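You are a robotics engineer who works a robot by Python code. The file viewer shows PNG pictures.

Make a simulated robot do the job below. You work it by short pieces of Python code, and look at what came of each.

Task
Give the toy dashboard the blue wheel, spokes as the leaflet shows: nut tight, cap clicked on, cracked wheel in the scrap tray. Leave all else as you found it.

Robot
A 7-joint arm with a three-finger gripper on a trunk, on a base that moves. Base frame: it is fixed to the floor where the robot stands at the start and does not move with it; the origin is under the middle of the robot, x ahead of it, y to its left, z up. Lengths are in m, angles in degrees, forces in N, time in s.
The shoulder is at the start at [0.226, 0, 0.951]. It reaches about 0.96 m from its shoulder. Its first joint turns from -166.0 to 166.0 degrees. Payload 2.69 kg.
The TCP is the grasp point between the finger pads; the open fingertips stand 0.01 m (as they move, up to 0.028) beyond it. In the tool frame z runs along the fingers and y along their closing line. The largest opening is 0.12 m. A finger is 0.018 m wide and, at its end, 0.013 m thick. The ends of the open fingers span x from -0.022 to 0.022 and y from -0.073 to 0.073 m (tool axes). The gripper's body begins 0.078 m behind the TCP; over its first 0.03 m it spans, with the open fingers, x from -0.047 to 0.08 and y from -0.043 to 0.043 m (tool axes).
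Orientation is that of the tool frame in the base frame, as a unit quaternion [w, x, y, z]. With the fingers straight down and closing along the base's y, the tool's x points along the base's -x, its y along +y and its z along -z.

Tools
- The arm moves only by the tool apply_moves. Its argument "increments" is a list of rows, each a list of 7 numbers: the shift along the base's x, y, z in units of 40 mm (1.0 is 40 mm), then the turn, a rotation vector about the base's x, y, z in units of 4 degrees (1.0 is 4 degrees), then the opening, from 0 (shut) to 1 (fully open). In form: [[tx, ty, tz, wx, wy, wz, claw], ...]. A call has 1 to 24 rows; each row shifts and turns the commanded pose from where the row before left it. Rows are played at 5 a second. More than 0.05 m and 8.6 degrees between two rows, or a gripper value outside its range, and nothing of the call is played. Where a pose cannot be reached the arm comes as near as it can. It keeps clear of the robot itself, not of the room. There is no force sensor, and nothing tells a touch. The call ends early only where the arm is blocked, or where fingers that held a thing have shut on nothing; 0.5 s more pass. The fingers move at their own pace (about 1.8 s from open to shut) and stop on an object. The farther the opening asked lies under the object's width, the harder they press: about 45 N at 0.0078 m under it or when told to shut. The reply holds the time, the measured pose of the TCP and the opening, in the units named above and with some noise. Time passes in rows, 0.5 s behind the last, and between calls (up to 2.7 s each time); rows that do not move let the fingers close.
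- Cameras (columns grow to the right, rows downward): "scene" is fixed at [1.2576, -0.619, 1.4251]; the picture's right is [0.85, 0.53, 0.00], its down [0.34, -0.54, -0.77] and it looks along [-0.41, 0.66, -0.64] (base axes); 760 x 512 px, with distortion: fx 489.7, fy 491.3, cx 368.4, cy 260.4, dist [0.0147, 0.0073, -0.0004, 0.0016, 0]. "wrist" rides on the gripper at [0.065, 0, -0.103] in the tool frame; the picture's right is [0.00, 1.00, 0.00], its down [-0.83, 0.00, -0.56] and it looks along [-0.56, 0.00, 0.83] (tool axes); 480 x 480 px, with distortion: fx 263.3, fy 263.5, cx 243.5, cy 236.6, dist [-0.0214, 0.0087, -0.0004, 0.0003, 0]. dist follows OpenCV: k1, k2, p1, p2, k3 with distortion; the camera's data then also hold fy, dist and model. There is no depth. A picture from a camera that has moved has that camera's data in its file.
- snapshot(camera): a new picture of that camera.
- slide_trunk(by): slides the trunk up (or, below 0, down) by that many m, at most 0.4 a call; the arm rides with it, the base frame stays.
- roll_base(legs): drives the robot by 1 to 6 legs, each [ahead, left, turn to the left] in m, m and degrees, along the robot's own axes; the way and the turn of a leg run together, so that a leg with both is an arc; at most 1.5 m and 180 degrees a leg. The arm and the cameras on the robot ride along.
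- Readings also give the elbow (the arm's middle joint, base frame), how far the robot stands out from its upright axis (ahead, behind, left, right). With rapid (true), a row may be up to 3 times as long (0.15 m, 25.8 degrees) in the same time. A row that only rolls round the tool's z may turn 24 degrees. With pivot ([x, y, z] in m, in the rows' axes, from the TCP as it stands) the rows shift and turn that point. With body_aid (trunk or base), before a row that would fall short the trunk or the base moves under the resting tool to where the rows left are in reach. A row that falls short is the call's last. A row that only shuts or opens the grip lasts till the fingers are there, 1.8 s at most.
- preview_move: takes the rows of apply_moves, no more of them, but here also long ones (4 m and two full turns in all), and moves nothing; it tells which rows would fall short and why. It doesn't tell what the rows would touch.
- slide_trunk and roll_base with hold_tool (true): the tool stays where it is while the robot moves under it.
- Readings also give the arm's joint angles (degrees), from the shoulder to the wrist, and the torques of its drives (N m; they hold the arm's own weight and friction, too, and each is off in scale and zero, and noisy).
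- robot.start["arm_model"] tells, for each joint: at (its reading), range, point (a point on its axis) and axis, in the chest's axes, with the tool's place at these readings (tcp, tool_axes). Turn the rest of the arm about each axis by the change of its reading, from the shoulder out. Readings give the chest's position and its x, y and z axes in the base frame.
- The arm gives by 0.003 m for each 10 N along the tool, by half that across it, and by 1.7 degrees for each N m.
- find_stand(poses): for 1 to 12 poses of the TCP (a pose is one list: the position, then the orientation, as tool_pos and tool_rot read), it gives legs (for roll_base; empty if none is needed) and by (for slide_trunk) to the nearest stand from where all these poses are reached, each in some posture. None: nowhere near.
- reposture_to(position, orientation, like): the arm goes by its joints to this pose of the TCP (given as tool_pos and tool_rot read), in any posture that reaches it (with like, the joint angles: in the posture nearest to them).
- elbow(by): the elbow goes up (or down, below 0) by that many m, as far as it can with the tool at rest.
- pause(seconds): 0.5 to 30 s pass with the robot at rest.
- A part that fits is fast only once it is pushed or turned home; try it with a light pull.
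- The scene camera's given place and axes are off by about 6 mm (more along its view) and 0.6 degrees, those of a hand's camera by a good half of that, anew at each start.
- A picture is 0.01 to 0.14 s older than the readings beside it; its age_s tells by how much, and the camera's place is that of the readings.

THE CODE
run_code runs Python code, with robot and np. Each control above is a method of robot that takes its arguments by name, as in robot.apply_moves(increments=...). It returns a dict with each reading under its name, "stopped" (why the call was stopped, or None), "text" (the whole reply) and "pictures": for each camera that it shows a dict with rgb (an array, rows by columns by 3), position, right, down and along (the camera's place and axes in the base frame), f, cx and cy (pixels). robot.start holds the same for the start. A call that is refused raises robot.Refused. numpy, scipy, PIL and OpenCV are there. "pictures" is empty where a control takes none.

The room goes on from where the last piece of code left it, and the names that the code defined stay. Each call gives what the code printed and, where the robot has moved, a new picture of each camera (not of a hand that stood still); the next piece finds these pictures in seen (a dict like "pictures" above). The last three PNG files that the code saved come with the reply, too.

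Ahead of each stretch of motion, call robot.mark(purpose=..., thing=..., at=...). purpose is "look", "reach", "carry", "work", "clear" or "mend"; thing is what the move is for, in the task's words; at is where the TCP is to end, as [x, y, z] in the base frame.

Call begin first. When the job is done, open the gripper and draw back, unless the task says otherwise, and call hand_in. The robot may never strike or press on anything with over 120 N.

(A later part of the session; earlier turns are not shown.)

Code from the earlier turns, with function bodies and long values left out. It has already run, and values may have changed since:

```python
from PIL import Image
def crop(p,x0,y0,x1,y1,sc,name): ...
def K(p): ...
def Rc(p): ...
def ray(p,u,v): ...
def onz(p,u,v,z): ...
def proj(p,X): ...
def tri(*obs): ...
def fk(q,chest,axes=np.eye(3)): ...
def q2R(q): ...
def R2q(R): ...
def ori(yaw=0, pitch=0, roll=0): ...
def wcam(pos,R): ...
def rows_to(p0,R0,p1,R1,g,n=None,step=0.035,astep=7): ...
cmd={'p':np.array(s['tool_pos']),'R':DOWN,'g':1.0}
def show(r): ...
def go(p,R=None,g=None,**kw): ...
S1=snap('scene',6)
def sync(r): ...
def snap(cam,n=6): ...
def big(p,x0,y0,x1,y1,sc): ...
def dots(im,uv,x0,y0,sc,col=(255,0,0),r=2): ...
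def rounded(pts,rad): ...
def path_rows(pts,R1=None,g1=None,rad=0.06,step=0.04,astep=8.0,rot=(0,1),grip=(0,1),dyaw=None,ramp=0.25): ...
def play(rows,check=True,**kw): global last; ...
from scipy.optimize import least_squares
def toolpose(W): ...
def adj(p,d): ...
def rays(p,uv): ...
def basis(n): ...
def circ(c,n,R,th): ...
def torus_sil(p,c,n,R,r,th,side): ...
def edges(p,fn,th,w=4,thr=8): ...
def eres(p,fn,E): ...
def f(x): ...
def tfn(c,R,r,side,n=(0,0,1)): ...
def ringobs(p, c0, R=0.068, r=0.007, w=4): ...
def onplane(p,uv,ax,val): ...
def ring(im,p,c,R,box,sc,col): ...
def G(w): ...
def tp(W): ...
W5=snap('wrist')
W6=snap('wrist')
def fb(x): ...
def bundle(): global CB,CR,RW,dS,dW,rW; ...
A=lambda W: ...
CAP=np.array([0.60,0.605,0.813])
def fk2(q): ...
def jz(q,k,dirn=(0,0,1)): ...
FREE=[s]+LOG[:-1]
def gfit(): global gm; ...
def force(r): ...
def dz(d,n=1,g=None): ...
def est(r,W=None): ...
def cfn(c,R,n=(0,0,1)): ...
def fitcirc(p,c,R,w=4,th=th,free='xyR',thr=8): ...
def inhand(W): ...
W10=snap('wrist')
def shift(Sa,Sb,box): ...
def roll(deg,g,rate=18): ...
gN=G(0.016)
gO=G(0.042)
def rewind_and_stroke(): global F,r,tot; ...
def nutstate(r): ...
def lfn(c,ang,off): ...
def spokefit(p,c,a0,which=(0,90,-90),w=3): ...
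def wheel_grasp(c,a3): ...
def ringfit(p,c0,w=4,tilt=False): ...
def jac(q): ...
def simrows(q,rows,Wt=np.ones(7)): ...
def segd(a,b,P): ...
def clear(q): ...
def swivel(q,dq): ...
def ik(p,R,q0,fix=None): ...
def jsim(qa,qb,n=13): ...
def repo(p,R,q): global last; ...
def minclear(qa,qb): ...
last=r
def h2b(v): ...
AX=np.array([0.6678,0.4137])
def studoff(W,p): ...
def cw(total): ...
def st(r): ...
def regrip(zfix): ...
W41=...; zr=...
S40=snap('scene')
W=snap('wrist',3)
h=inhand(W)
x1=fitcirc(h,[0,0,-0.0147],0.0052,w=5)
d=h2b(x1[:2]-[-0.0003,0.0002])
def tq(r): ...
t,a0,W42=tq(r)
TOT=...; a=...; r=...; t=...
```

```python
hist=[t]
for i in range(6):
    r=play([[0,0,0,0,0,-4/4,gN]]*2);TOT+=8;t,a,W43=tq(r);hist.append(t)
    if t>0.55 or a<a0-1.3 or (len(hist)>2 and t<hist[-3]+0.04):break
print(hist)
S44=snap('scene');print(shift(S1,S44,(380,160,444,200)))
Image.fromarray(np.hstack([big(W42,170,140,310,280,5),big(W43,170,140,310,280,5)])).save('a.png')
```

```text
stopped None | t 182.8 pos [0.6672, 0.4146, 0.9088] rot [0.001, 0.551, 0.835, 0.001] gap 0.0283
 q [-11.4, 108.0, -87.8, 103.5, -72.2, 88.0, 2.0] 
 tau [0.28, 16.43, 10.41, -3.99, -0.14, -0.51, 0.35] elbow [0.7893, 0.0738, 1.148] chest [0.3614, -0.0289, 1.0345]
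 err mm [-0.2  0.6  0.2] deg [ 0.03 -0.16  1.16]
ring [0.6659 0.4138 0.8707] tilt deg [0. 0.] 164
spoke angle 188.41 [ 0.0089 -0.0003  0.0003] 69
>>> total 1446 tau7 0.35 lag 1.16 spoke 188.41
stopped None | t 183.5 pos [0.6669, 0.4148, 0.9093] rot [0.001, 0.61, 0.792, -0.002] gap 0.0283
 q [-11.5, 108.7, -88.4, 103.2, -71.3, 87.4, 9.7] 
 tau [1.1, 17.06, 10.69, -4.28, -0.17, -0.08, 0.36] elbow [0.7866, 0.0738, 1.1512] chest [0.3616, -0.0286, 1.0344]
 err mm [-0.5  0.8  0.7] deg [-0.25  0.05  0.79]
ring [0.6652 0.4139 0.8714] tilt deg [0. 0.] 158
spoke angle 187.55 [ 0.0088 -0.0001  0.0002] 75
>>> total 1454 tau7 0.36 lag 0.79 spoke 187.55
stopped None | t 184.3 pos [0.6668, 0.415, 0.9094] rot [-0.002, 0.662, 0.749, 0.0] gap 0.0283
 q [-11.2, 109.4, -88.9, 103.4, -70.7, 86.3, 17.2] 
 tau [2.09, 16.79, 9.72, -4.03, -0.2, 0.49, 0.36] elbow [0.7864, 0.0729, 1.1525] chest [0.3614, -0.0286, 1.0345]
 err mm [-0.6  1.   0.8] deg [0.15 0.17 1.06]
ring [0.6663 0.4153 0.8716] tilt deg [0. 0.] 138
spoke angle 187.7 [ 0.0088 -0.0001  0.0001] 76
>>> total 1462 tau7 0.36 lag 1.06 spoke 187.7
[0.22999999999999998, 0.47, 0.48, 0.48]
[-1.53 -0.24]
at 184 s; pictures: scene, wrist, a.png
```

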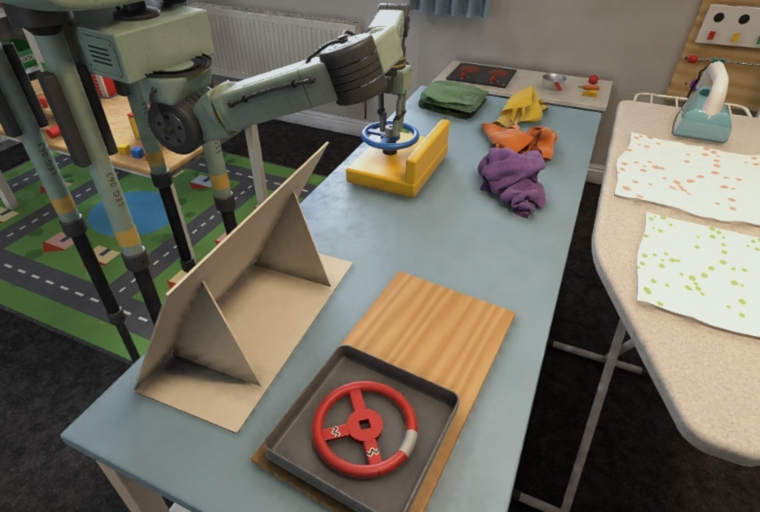

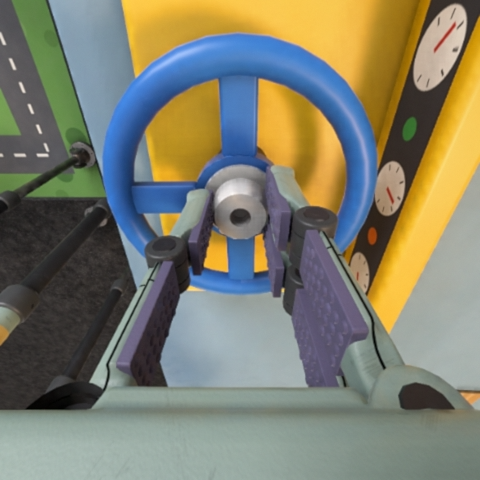

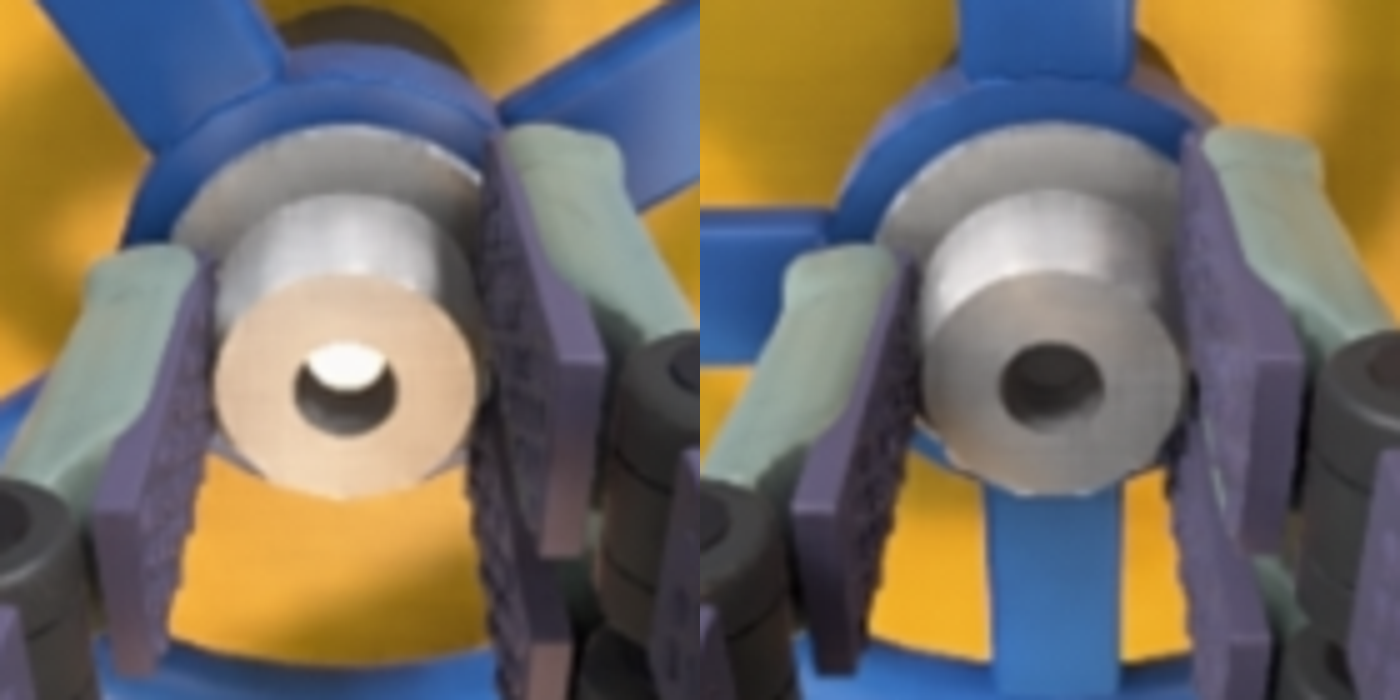

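```python
robot.mark(purpose='clear',thing='nut',at=[0.667,0.4145,0.97])
r=play([[0,0,0,0,0,0,G(0.048)]])
robot.mark(purpose='reach',thing='cap',at=CAP.tolist())
rows=path_rows([[cmd['p'][0],cmd['p'][1],0.97],[CAP[0],CAP[1],0.96],[CAP[0],CAP[1],0.85]],None,G(0.06),rad=[0.03,0.06],step=0.04,grip=(0.1,0.5),ramp=0.3)
r=play(rows);force(r)
def capfit(h,c0):
    # outline of the cap: lower rim on the camera's side, shoulder on the far side; c = centre of its lower rim
    tA=np.radians(np.linspace(120,240,30));tB=np.radians(np.linspace(-85,85,40));x=np.array(c0[:2],float)
    mk=lambda x:(cfn([x[0],x[1],c0[2]],0.0209),cfn([x[0],x[1],c0[2]+0.0185],0.0209))
    for ww in(9,4,2):
        E=[edges(h,f,t,ww) for f,t in zip(mk(x),(tA,tB))]
        o=least_squares(lambda x:np.concatenate([eres(h,f,e) for f,e in zip(mk(x),E)]),x,loss='cauchy',f_scale=0.6,x_scale=0.001);x=o.x
    print('cap',x,(np.abs(o.fun)<0.9).sum());return x
def green0(h,z):
    im=h['rgbf'];m=(im[...,1]>im[...,0]*1.35)&(im[...,1]>im[...,2]*1.35);m[:110]=0;m[270:]=0;m[:,:185]=0;m[:,300:]=0
    v,u=np.nonzero(m);c=onz(h,u.mean(),v.mean(),z+0.01);c[2]=z;return c
h=inhand(W6);print('reference, cap in the hand');capfit(h,green0(h,-0.033))
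W45=snap('wrist');p=est(r,W45);h=inhand(W45);xc=capfit(h,green0(h,0.7775-p[2]))
```

```text
stopped None | t 185.6 pos [0.6679, 0.4146, 0.9085] rot [0.0, 0.669, 0.743, -0.001] gap 0.0479
 q [-11.4, 109.7, -89.2, 103.1, -70.6, 86.6, 18.2] 
 tau [-0.04, 15.04, 9.17, -3.16, -0.19, -0.17, -0.14] elbow [0.7822, 0.0734, 1.155] chest [0.3614, -0.0289, 1.0345]
 err mm [ 0.5  0.6 -0.1] deg [-0.09  0.08  0.  ]
stopped None | t 188.2 pos [0.5995, 0.604, 0.8507] rot [-0.001, 0.668, 0.744, 0.0] gap 0.0586
 q [-46.0, 99.9, -97.6, 63.3, -77.7, 87.8, 12.4] 
 tau [0.5, 22.19, 8.07, -2.07, -0.18, -0.17, -0.12] elbow [0.6834, 0.25, 1.0937] chest [0.3614, -0.0288, 1.0346]
 err mm [-0.5 -1.   0.7] deg [0.08 0.09 0.16]
torque resid [ 0.3  -0.33  0.22] upward force on tool N -0.1
reference, cap in the hand
cap [-0.0009  0.0002] 55
est [0.6003 0.6036 0.8498] minus cmd mm [ 0.3 -1.4 -0.2]
cap [-0.0012  0.0019] 64
at 188 s; pictures: scene, wrist
```

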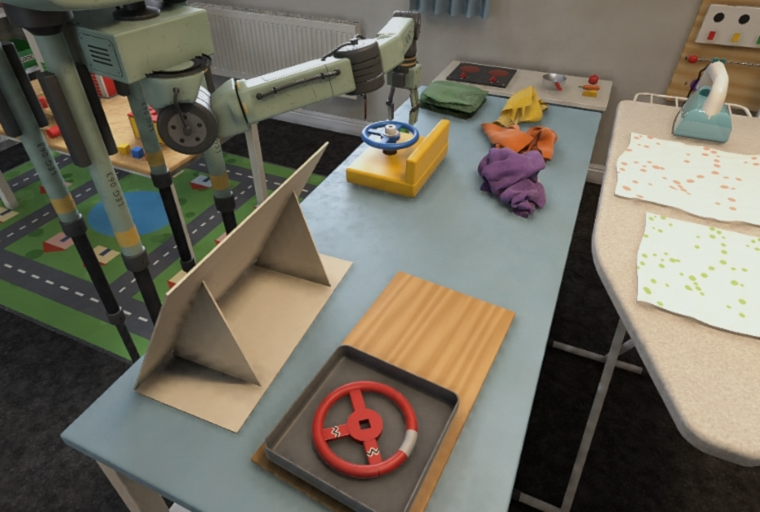

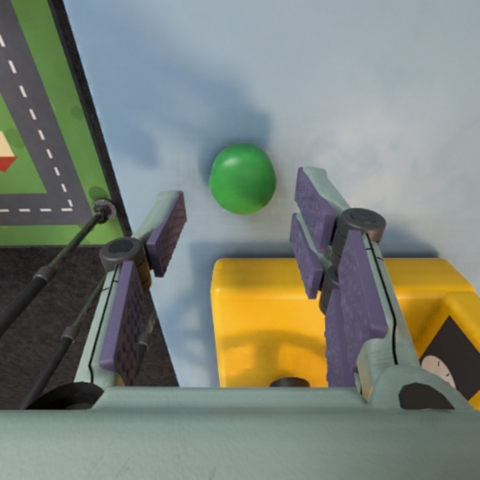

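```python
h=inhand(W5);rr=ringfit(h,[0,0,-0.04]);cc=capfit(h,green0(h,rr[2]+0.0068));REFC=rr[:2]-cc;print('ref ring-cap',REFC,rr[2])
tg=cmd['p']+h2b(xc-[-0.0004,0.0002]);tg[2]=0.8107
gC=G(0.03)
r=play(path_rows([tg],step=0.015)+[[0,0,0,0,0,0,gC]]);force(r)
W46=snap('wrist');p=est(r,W46);h=inhand(W46);ZC=0.7775-p[2];xc=capfit(h,green0(h,ZC))
assert 0.038<r['finger_gap']<0.043
AX=np.array([0.6668,0.4143])
robot.mark(purpose='carry',thing='cap',at=[AX[0],AX[1],0.912])
r=play(path_rows([[tg[0],tg[1],0.975],[AX[0],AX[1],0.975],[AX[0],AX[1],0.935]],rad=[0.06,0.03],step=0.04,ramp=0.3));force(r)
def capoff(W,p):
    h=inhand(W);xc=capfit(h,green0(h,ZC));xh=ringfit(h,[0,0,0.8718-p[2]]);d=h2b(xh[:2]-REFC-xc);print('axis minus cap, base mm',(d*1000).round(2),'ring z',xh[2]);return d,xh[2]
W47=snap('wrist');p=est(r,W47);d,zr=capoff(W47,p)
```

```text
ring [-0.0008 -0.0006 -0.0399] tilt deg [0. 0.] 169
cap [-0.001 -0.001] 44
ref ring-cap [0.0002 0.0004] -0.03990396955776893
stopped None | t 190.1 pos [0.6009, 0.6051, 0.8117] rot [-0.001, 0.668, 0.744, 0.0] gap 0.0413
 q [-46.3, 96.9, -99.3, 63.1, -79.4, 84.9, 12.4] 
 tau [0.25, 21.9, 8.01, -1.85, -0.12, -0.05, -0.15] elbow [0.6818, 0.2541, 1.073] chest [0.3614, -0.0289, 1.0346]
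 err mm [-0.7 -0.8  1. ] deg [0.08 0.09 0.16]
torque resid [-0.17 -0.41  0.2 ] upward force on tool N 0.6
est [0.6009 0.6056 0.8118] minus cmd mm [-0.7 -0.4  1.1]
cap [0.0014 0.0006] 58
stopped None | t 193.0 pos [0.6677, 0.4149, 0.9358] rot [0.0, 0.668, 0.744, -0.001] gap 0.0413
 q [-11.5, 109.3, -85.2, 101.7, -70.1, 90.6, 18.1] 
 tau [0.36, 14.87, 9.07, -3.34, -0.19, -0.2, -0.14] elbow [0.7846, 0.0738, 1.1583] chest [0.3613, -0.0288, 1.0347]
 err mm [0.9 0.6 0.8] deg [-0.09  0.08  0.16]
torque resid [-0.31 -0.21  0.  ] upward force on tool N 0.7
est [0.6681 0.4151 0.9362] minus cmd mm [1.3 0.8 1.2]
cap [0.0015 0.0006] 47
ring [-0.0002 -0.0001 -0.0648] tilt deg [0. 0.] 164
axis minus cap, base mm [-1.31  1.83  0.  ] ring z -0.0647707257810932
at 193 s; pictures: scene, wrist
```

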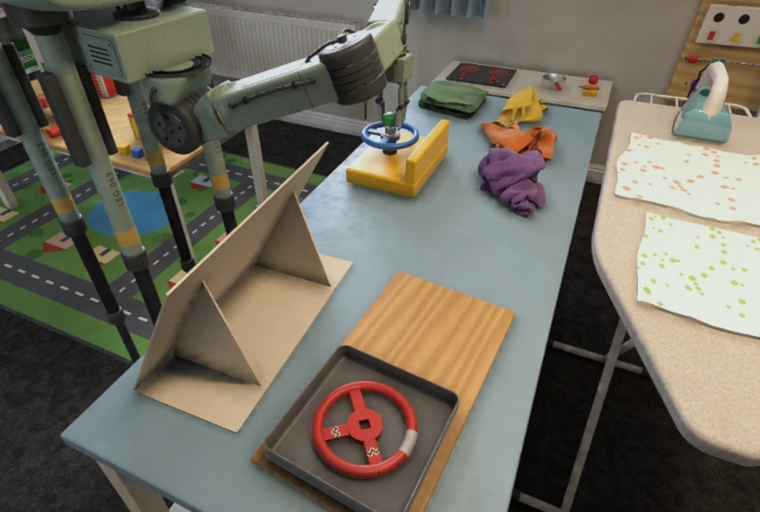

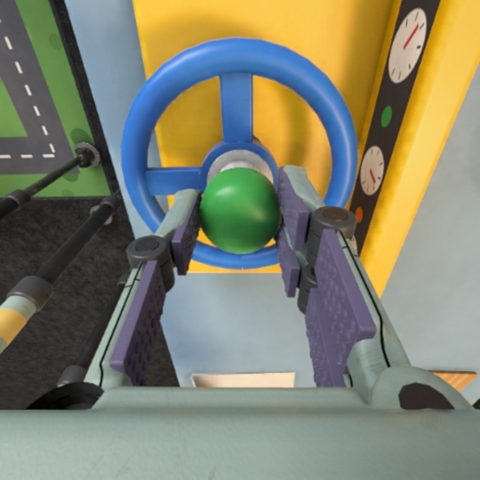

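```python
FREE.append(last);gfit()
r=play([[d[0]/0.04,d[1]/0.04,-0.002/0.04,0,0,0,gC]]+[[0,0,-0.0035/0.04,0,0,0,gC]]*4);F=force(r)
W48=snap('wrist');p=est(r,W48);d,zr=capoff(W48,p)
assert F<5 and zr>-0.052
robot.mark(purpose='work',thing='cap',at=[AX[0],AX[1],0.912])
dd=-(-0.041-zr)-0.006
r=play([[d[0]/0.04,d[1]/0.04,dd/6/0.04,0,0,0,gC]]+[[0,0,dd/6/0.04,0,0,0,gC]]*5);F=force(r)
W49=snap('wrist');p=est(r,W49);d,zr=capoff(W49,p)
Image.fromarray(np.hstack([big(W5,170,130,310,270,5),big(W49,170,130,310,270,5)])).save('a.png')
```

```text
stopped None | t 194.2 pos [0.6663, 0.4154, 0.9208] rot [0.0, 0.668, 0.744, 0.0] gap 0.0413
 q [-11.8, 108.3, -86.6, 102.5, -71.4, 89.3, 18.8] 
 tau [-0.67, 14.46, 9.44, -2.73, 0.18, -0.55, -0.08] elbow [0.7891, 0.0748, 1.1479] chest [0.3615, -0.0289, 1.0346]
 err mm [ 0.8 -0.7  1.8] deg [0.   0.   0.16]
torque resid [-0.79  0.11  0.45] upward force on tool N 1.0
est [0.6669 0.416  0.9205] minus cmd mm [ 1.4 -0.2  1.5]
cap [0.0015 0.0005] 52
ring [ 0.0009  0.0011 -0.049 ] tilt deg [0. 0.] 151
axis minus cap, base mm [0.13 0.84 0.  ] ring z -0.04896275629741027
stopped None | t 195.7 pos [0.6679, 0.4164, 0.9116] rot [0.0, 0.669, 0.743, -0.001] gap 0.0413
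 q [-11.9, 107.6, -87.5, 102.7, -72.2, 88.6, 18.8] 
 tau [-2.92, 12.07, 5.74, -1.36, -0.11, -1.28, -0.08] elbow [0.79, 0.0774, 1.1424] chest [0.3602, -0.0295, 1.0351]
 err mm [ 2.3 -0.6  6.6] deg [-0.09  0.08  0.  ]
torque resid [-3.27 -3.63  1.71] upward force on tool N 10.5
est [0.6673 0.4165 0.9113] minus cmd mm [ 1.7 -0.5  6.2]
cap [0.0002 0.0005] 43
ring [ 0.0009  0.0002 -0.0401] tilt deg [0. 0.] 142
axis minus cap, base mm [-0.59 -0.53  0.  ] ring z -0.040118349289040546
at 196 s; pictures: scene, wrist, a.png
```

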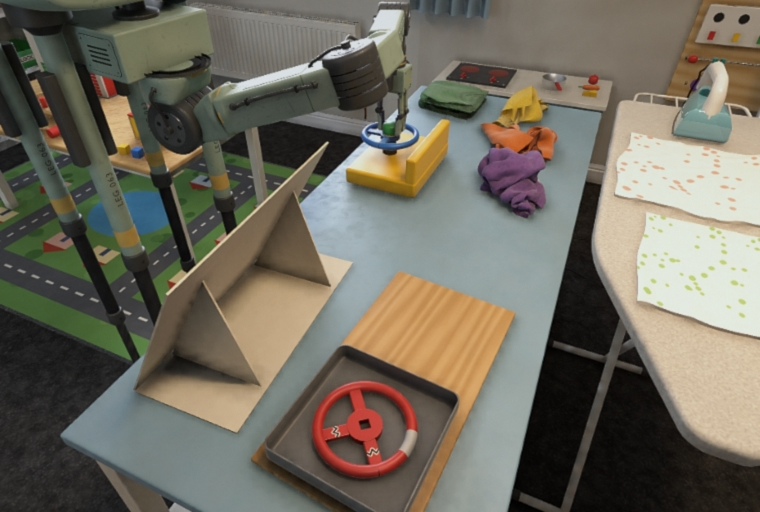

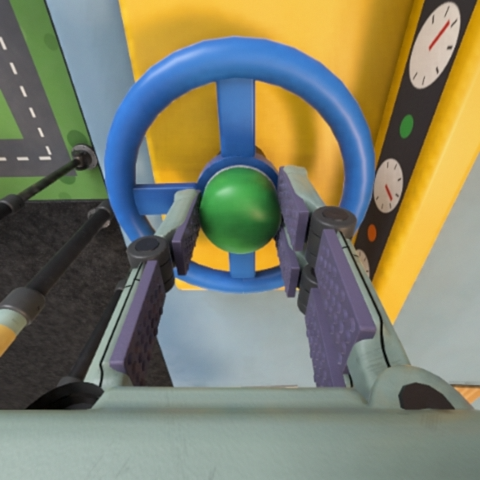

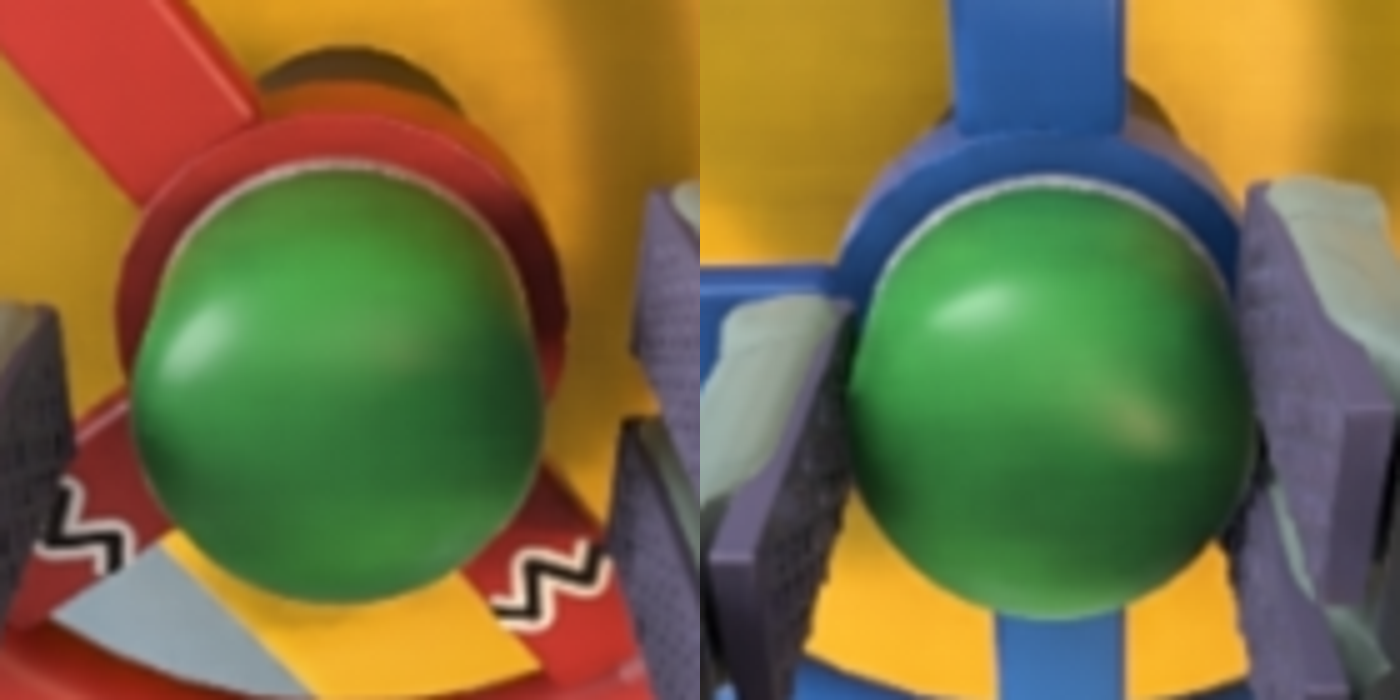

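```python
r=play([[0.0003/0.04,-0.0003/0.04,0.003/0.04,0,0,0,gC],[0.0003/0.04,-0.0002/0.04,0.0025/0.04,0,0,0,gC],[0,0,0.0015/0.04,0,0,0,gC]]);F=force(r)
W50=snap('wrist');p=est(r,W50);d,zr=capoff(W50,p)
Image.fromarray(np.hstack([big(W49,170,130,310,270,5),big(W50,170,130,310,270,5)])).save('a.png')
```

```text
stopped None | t 196.4 pos [0.6679, 0.4164, 0.9117] rot [0.001, 0.669, 0.744, -0.002] gap 0.0413
 q [-11.8, 107.7, -87.4, 102.7, -72.0, 88.7, 18.8] 
 tau [-0.71, 16.25, 10.88, -3.01, 0.06, -0.72, -0.16] elbow [0.7861, 0.0766, 1.1457] chest [0.361, -0.029, 1.0338]
 err mm [ 1.7 -0.1 -0.3] deg [-0.25  0.07  0.08]
torque resid [0.93 1.52 0.07] upward force on tool N -3.5
est [0.6676 0.4165 0.9111] minus cmd mm [ 1.4 -0.  -0.9]
cap [0.0002 0.0005] 43
ring [ 0.0008  0.0002 -0.0402] tilt deg [0. 0.] 137
axis minus cap, base mm [-0.59 -0.5   0.  ] ring z -0.04022132548346278
at 196 s; pictures: scene, wrist, a.png
```

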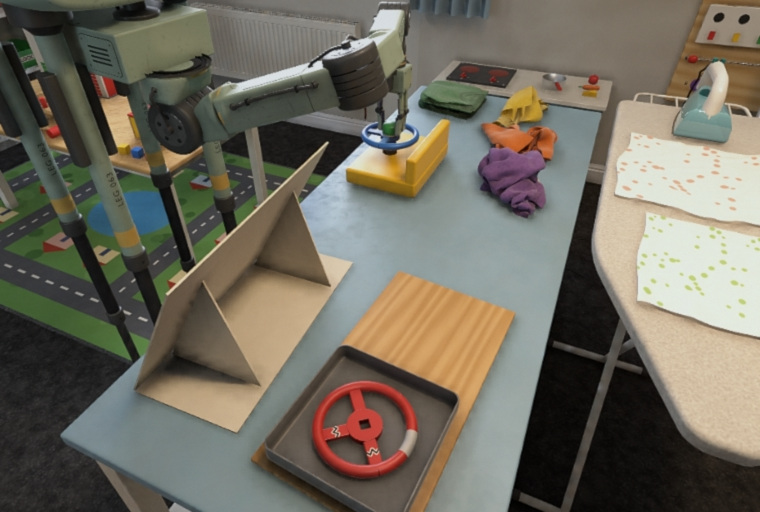

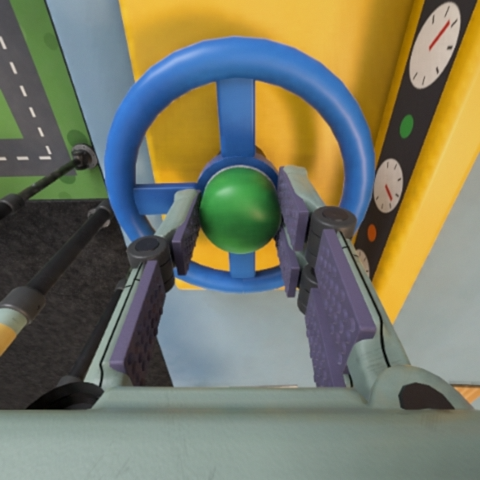

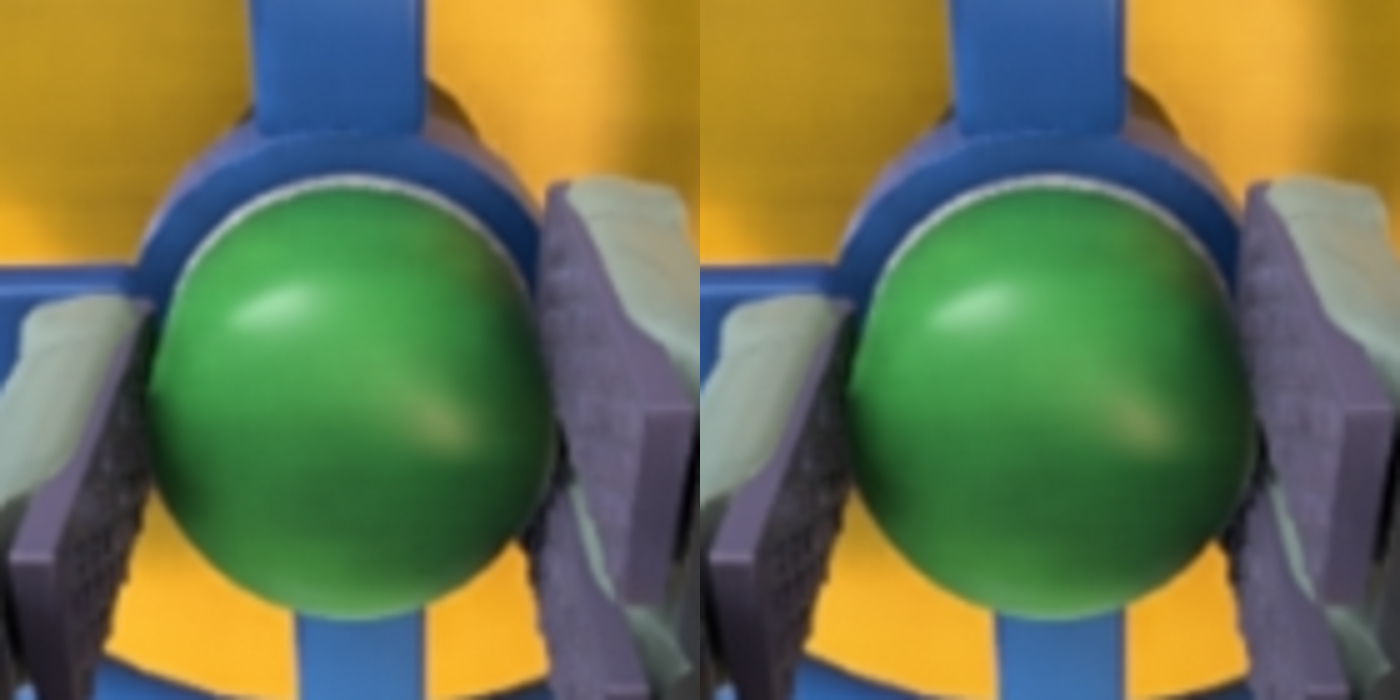

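```python
robot.mark(purpose='clear',thing='cap',at=[0.655,0.425,1.06])
r=play([[0,0,-0.0015/0.04,0,0,0,gC],[0,0,0,0,0,0,G(0.065)]])
r=play(path_rows([[cmd['p'][0],cmd['p'][1],0.98],[0.655,0.425,1.06]],g1=1.0,rad=0.03,step=0.035,grip=(0.05,0.8)))
W51=snap('wrist');S51=snap('scene');p=est(r,W51)
c=ringfit(A(W51),[AX[0],AX[1],0.8718],tilt=True);spokefit(A(W51),c[:3]+[0,0,0.002],188)
print('stand',shift(S1,S51,(300,236,364,300)),'dash',shift(S1,S51,(380,160,444,200)),'tray',shift(S1,S51,(240,420,304,484)))
crop(W51,120,20,380,280,4,'a.png')
Image.fromarray(np.hstack([big(S1,340,100,460,200,6),big(S51,340,100,460,200,6)])).save('b.png')
Image.fromarray(np.clip(np.abs(S1['rgb'].astype(int)-S51['rgb'])*3,0,255).astype(np.uint8)).save('c.png')
```

```text
stopped None | t 197.3 pos [0.6661, 0.4182, 0.9114] rot [0.0, 0.669, 0.744, -0.001] gap 0.0649
 q [-12.0, 107.7, -87.5, 102.6, -72.0, 88.6, 18.8] 
 tau [0.36, 15.39, 9.46, -3.11, -0.15, -0.07, -0.14] elbow [0.7881, 0.0812, 1.1444] chest [0.3609, -0.0289, 1.034]
 err mm [-0.1  1.7  0.9] deg [-0.09  0.08  0.08]
stopped None | t 199.0 pos [0.6534, 0.4238, 1.0608] rot [-0.002, 0.668, 0.744, 0.0] gap 0.1199
 q [-15.1, 118.1, -77.3, 90.3, -61.2, 100.9, 15.6] 
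 tau [-0.31, 14.75, 8.07, -4.29, -0.12, -0.05, -0.13] elbow [0.7522, 0.0888, 1.2109] chest [0.361, -0.0289, 1.034]
 err mm [-1.6 -1.2  0.8] deg [0.15 0.17 0.16]
est [0.6541 0.4237 1.0603] minus cmd mm [-0.9 -1.3  0.3]
ring [0.6675 0.4137 0.8711] tilt deg [-0.43 -0.59] 229
spoke angle 187.75 [ 0.009  -0.0002  0.0008] 85
stand [-0.05  0.06] dash [-1.6  -0.37] tray [-0.1  -0.02]
at 199 s; pictures: scene, wrist, a.png, b.png, c.png
```

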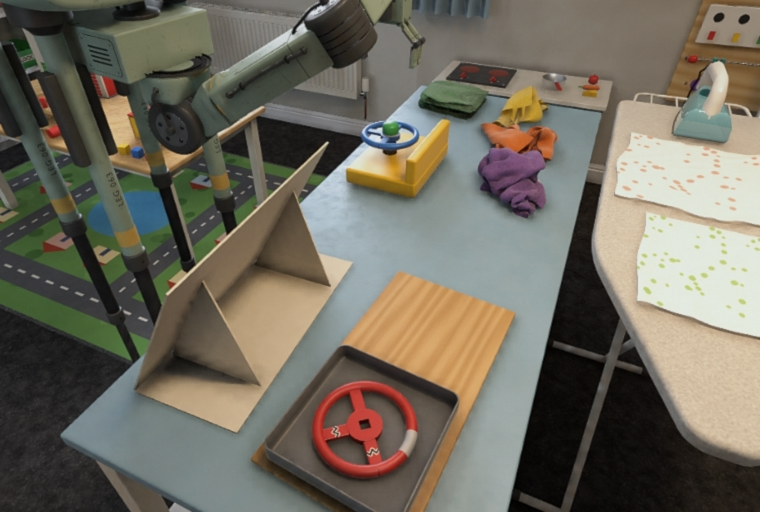

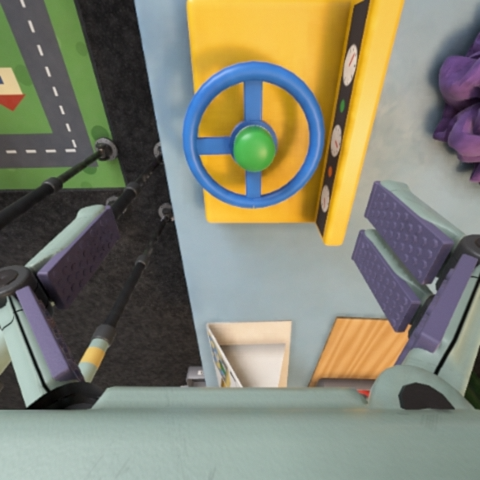

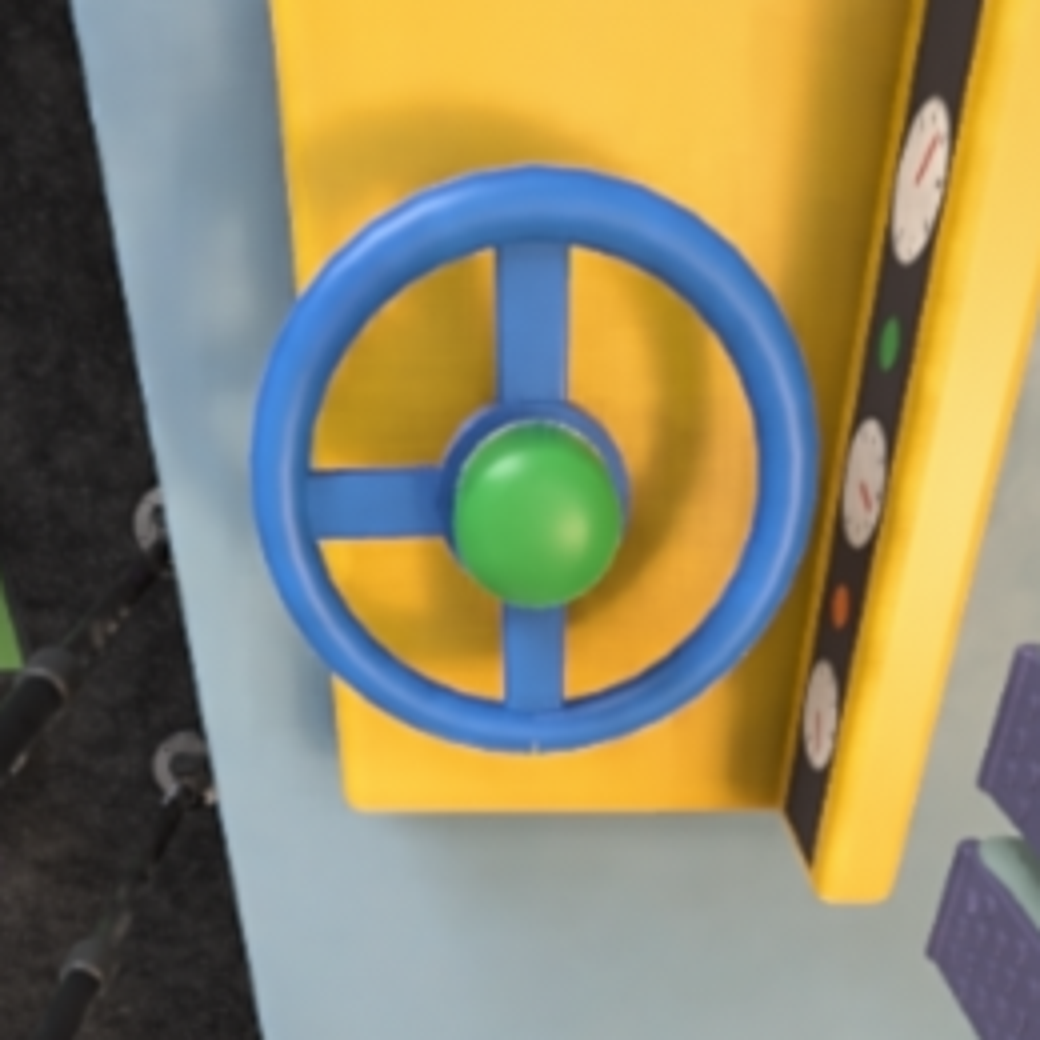

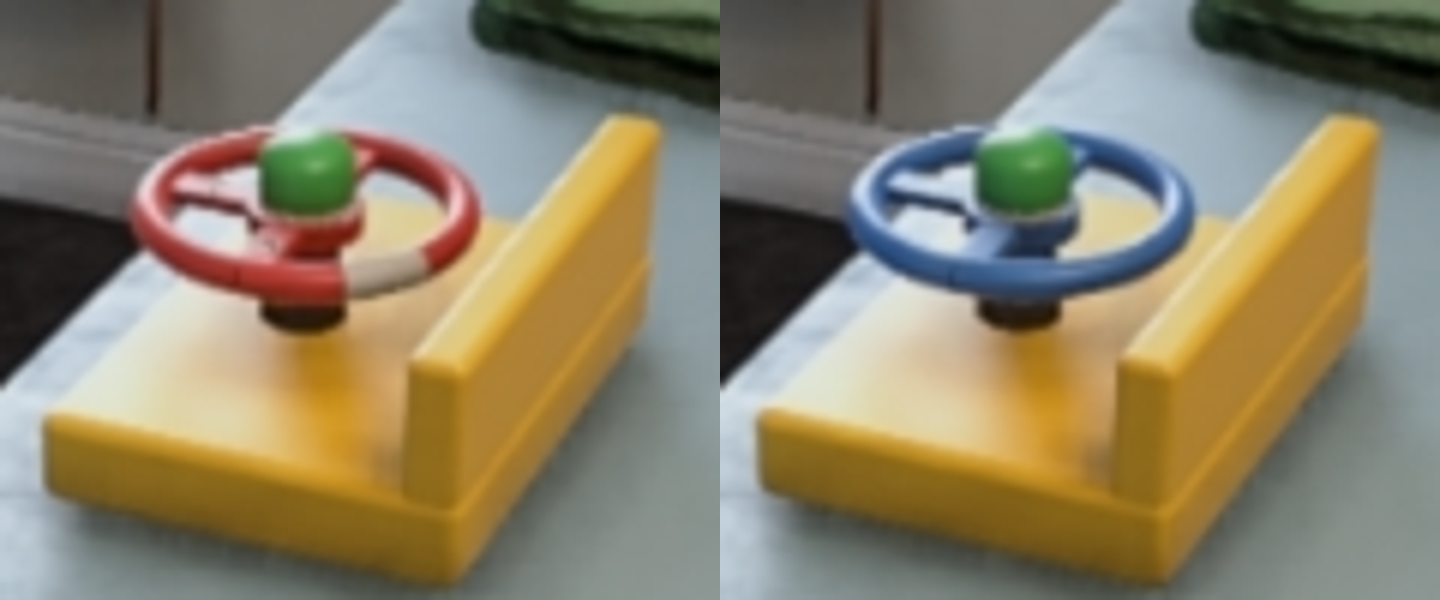

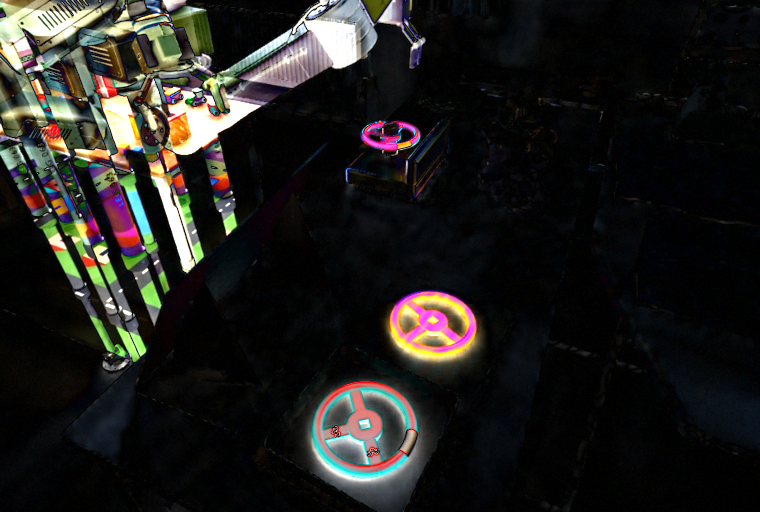

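Request:
hand_in()

```text
Handed in.
```

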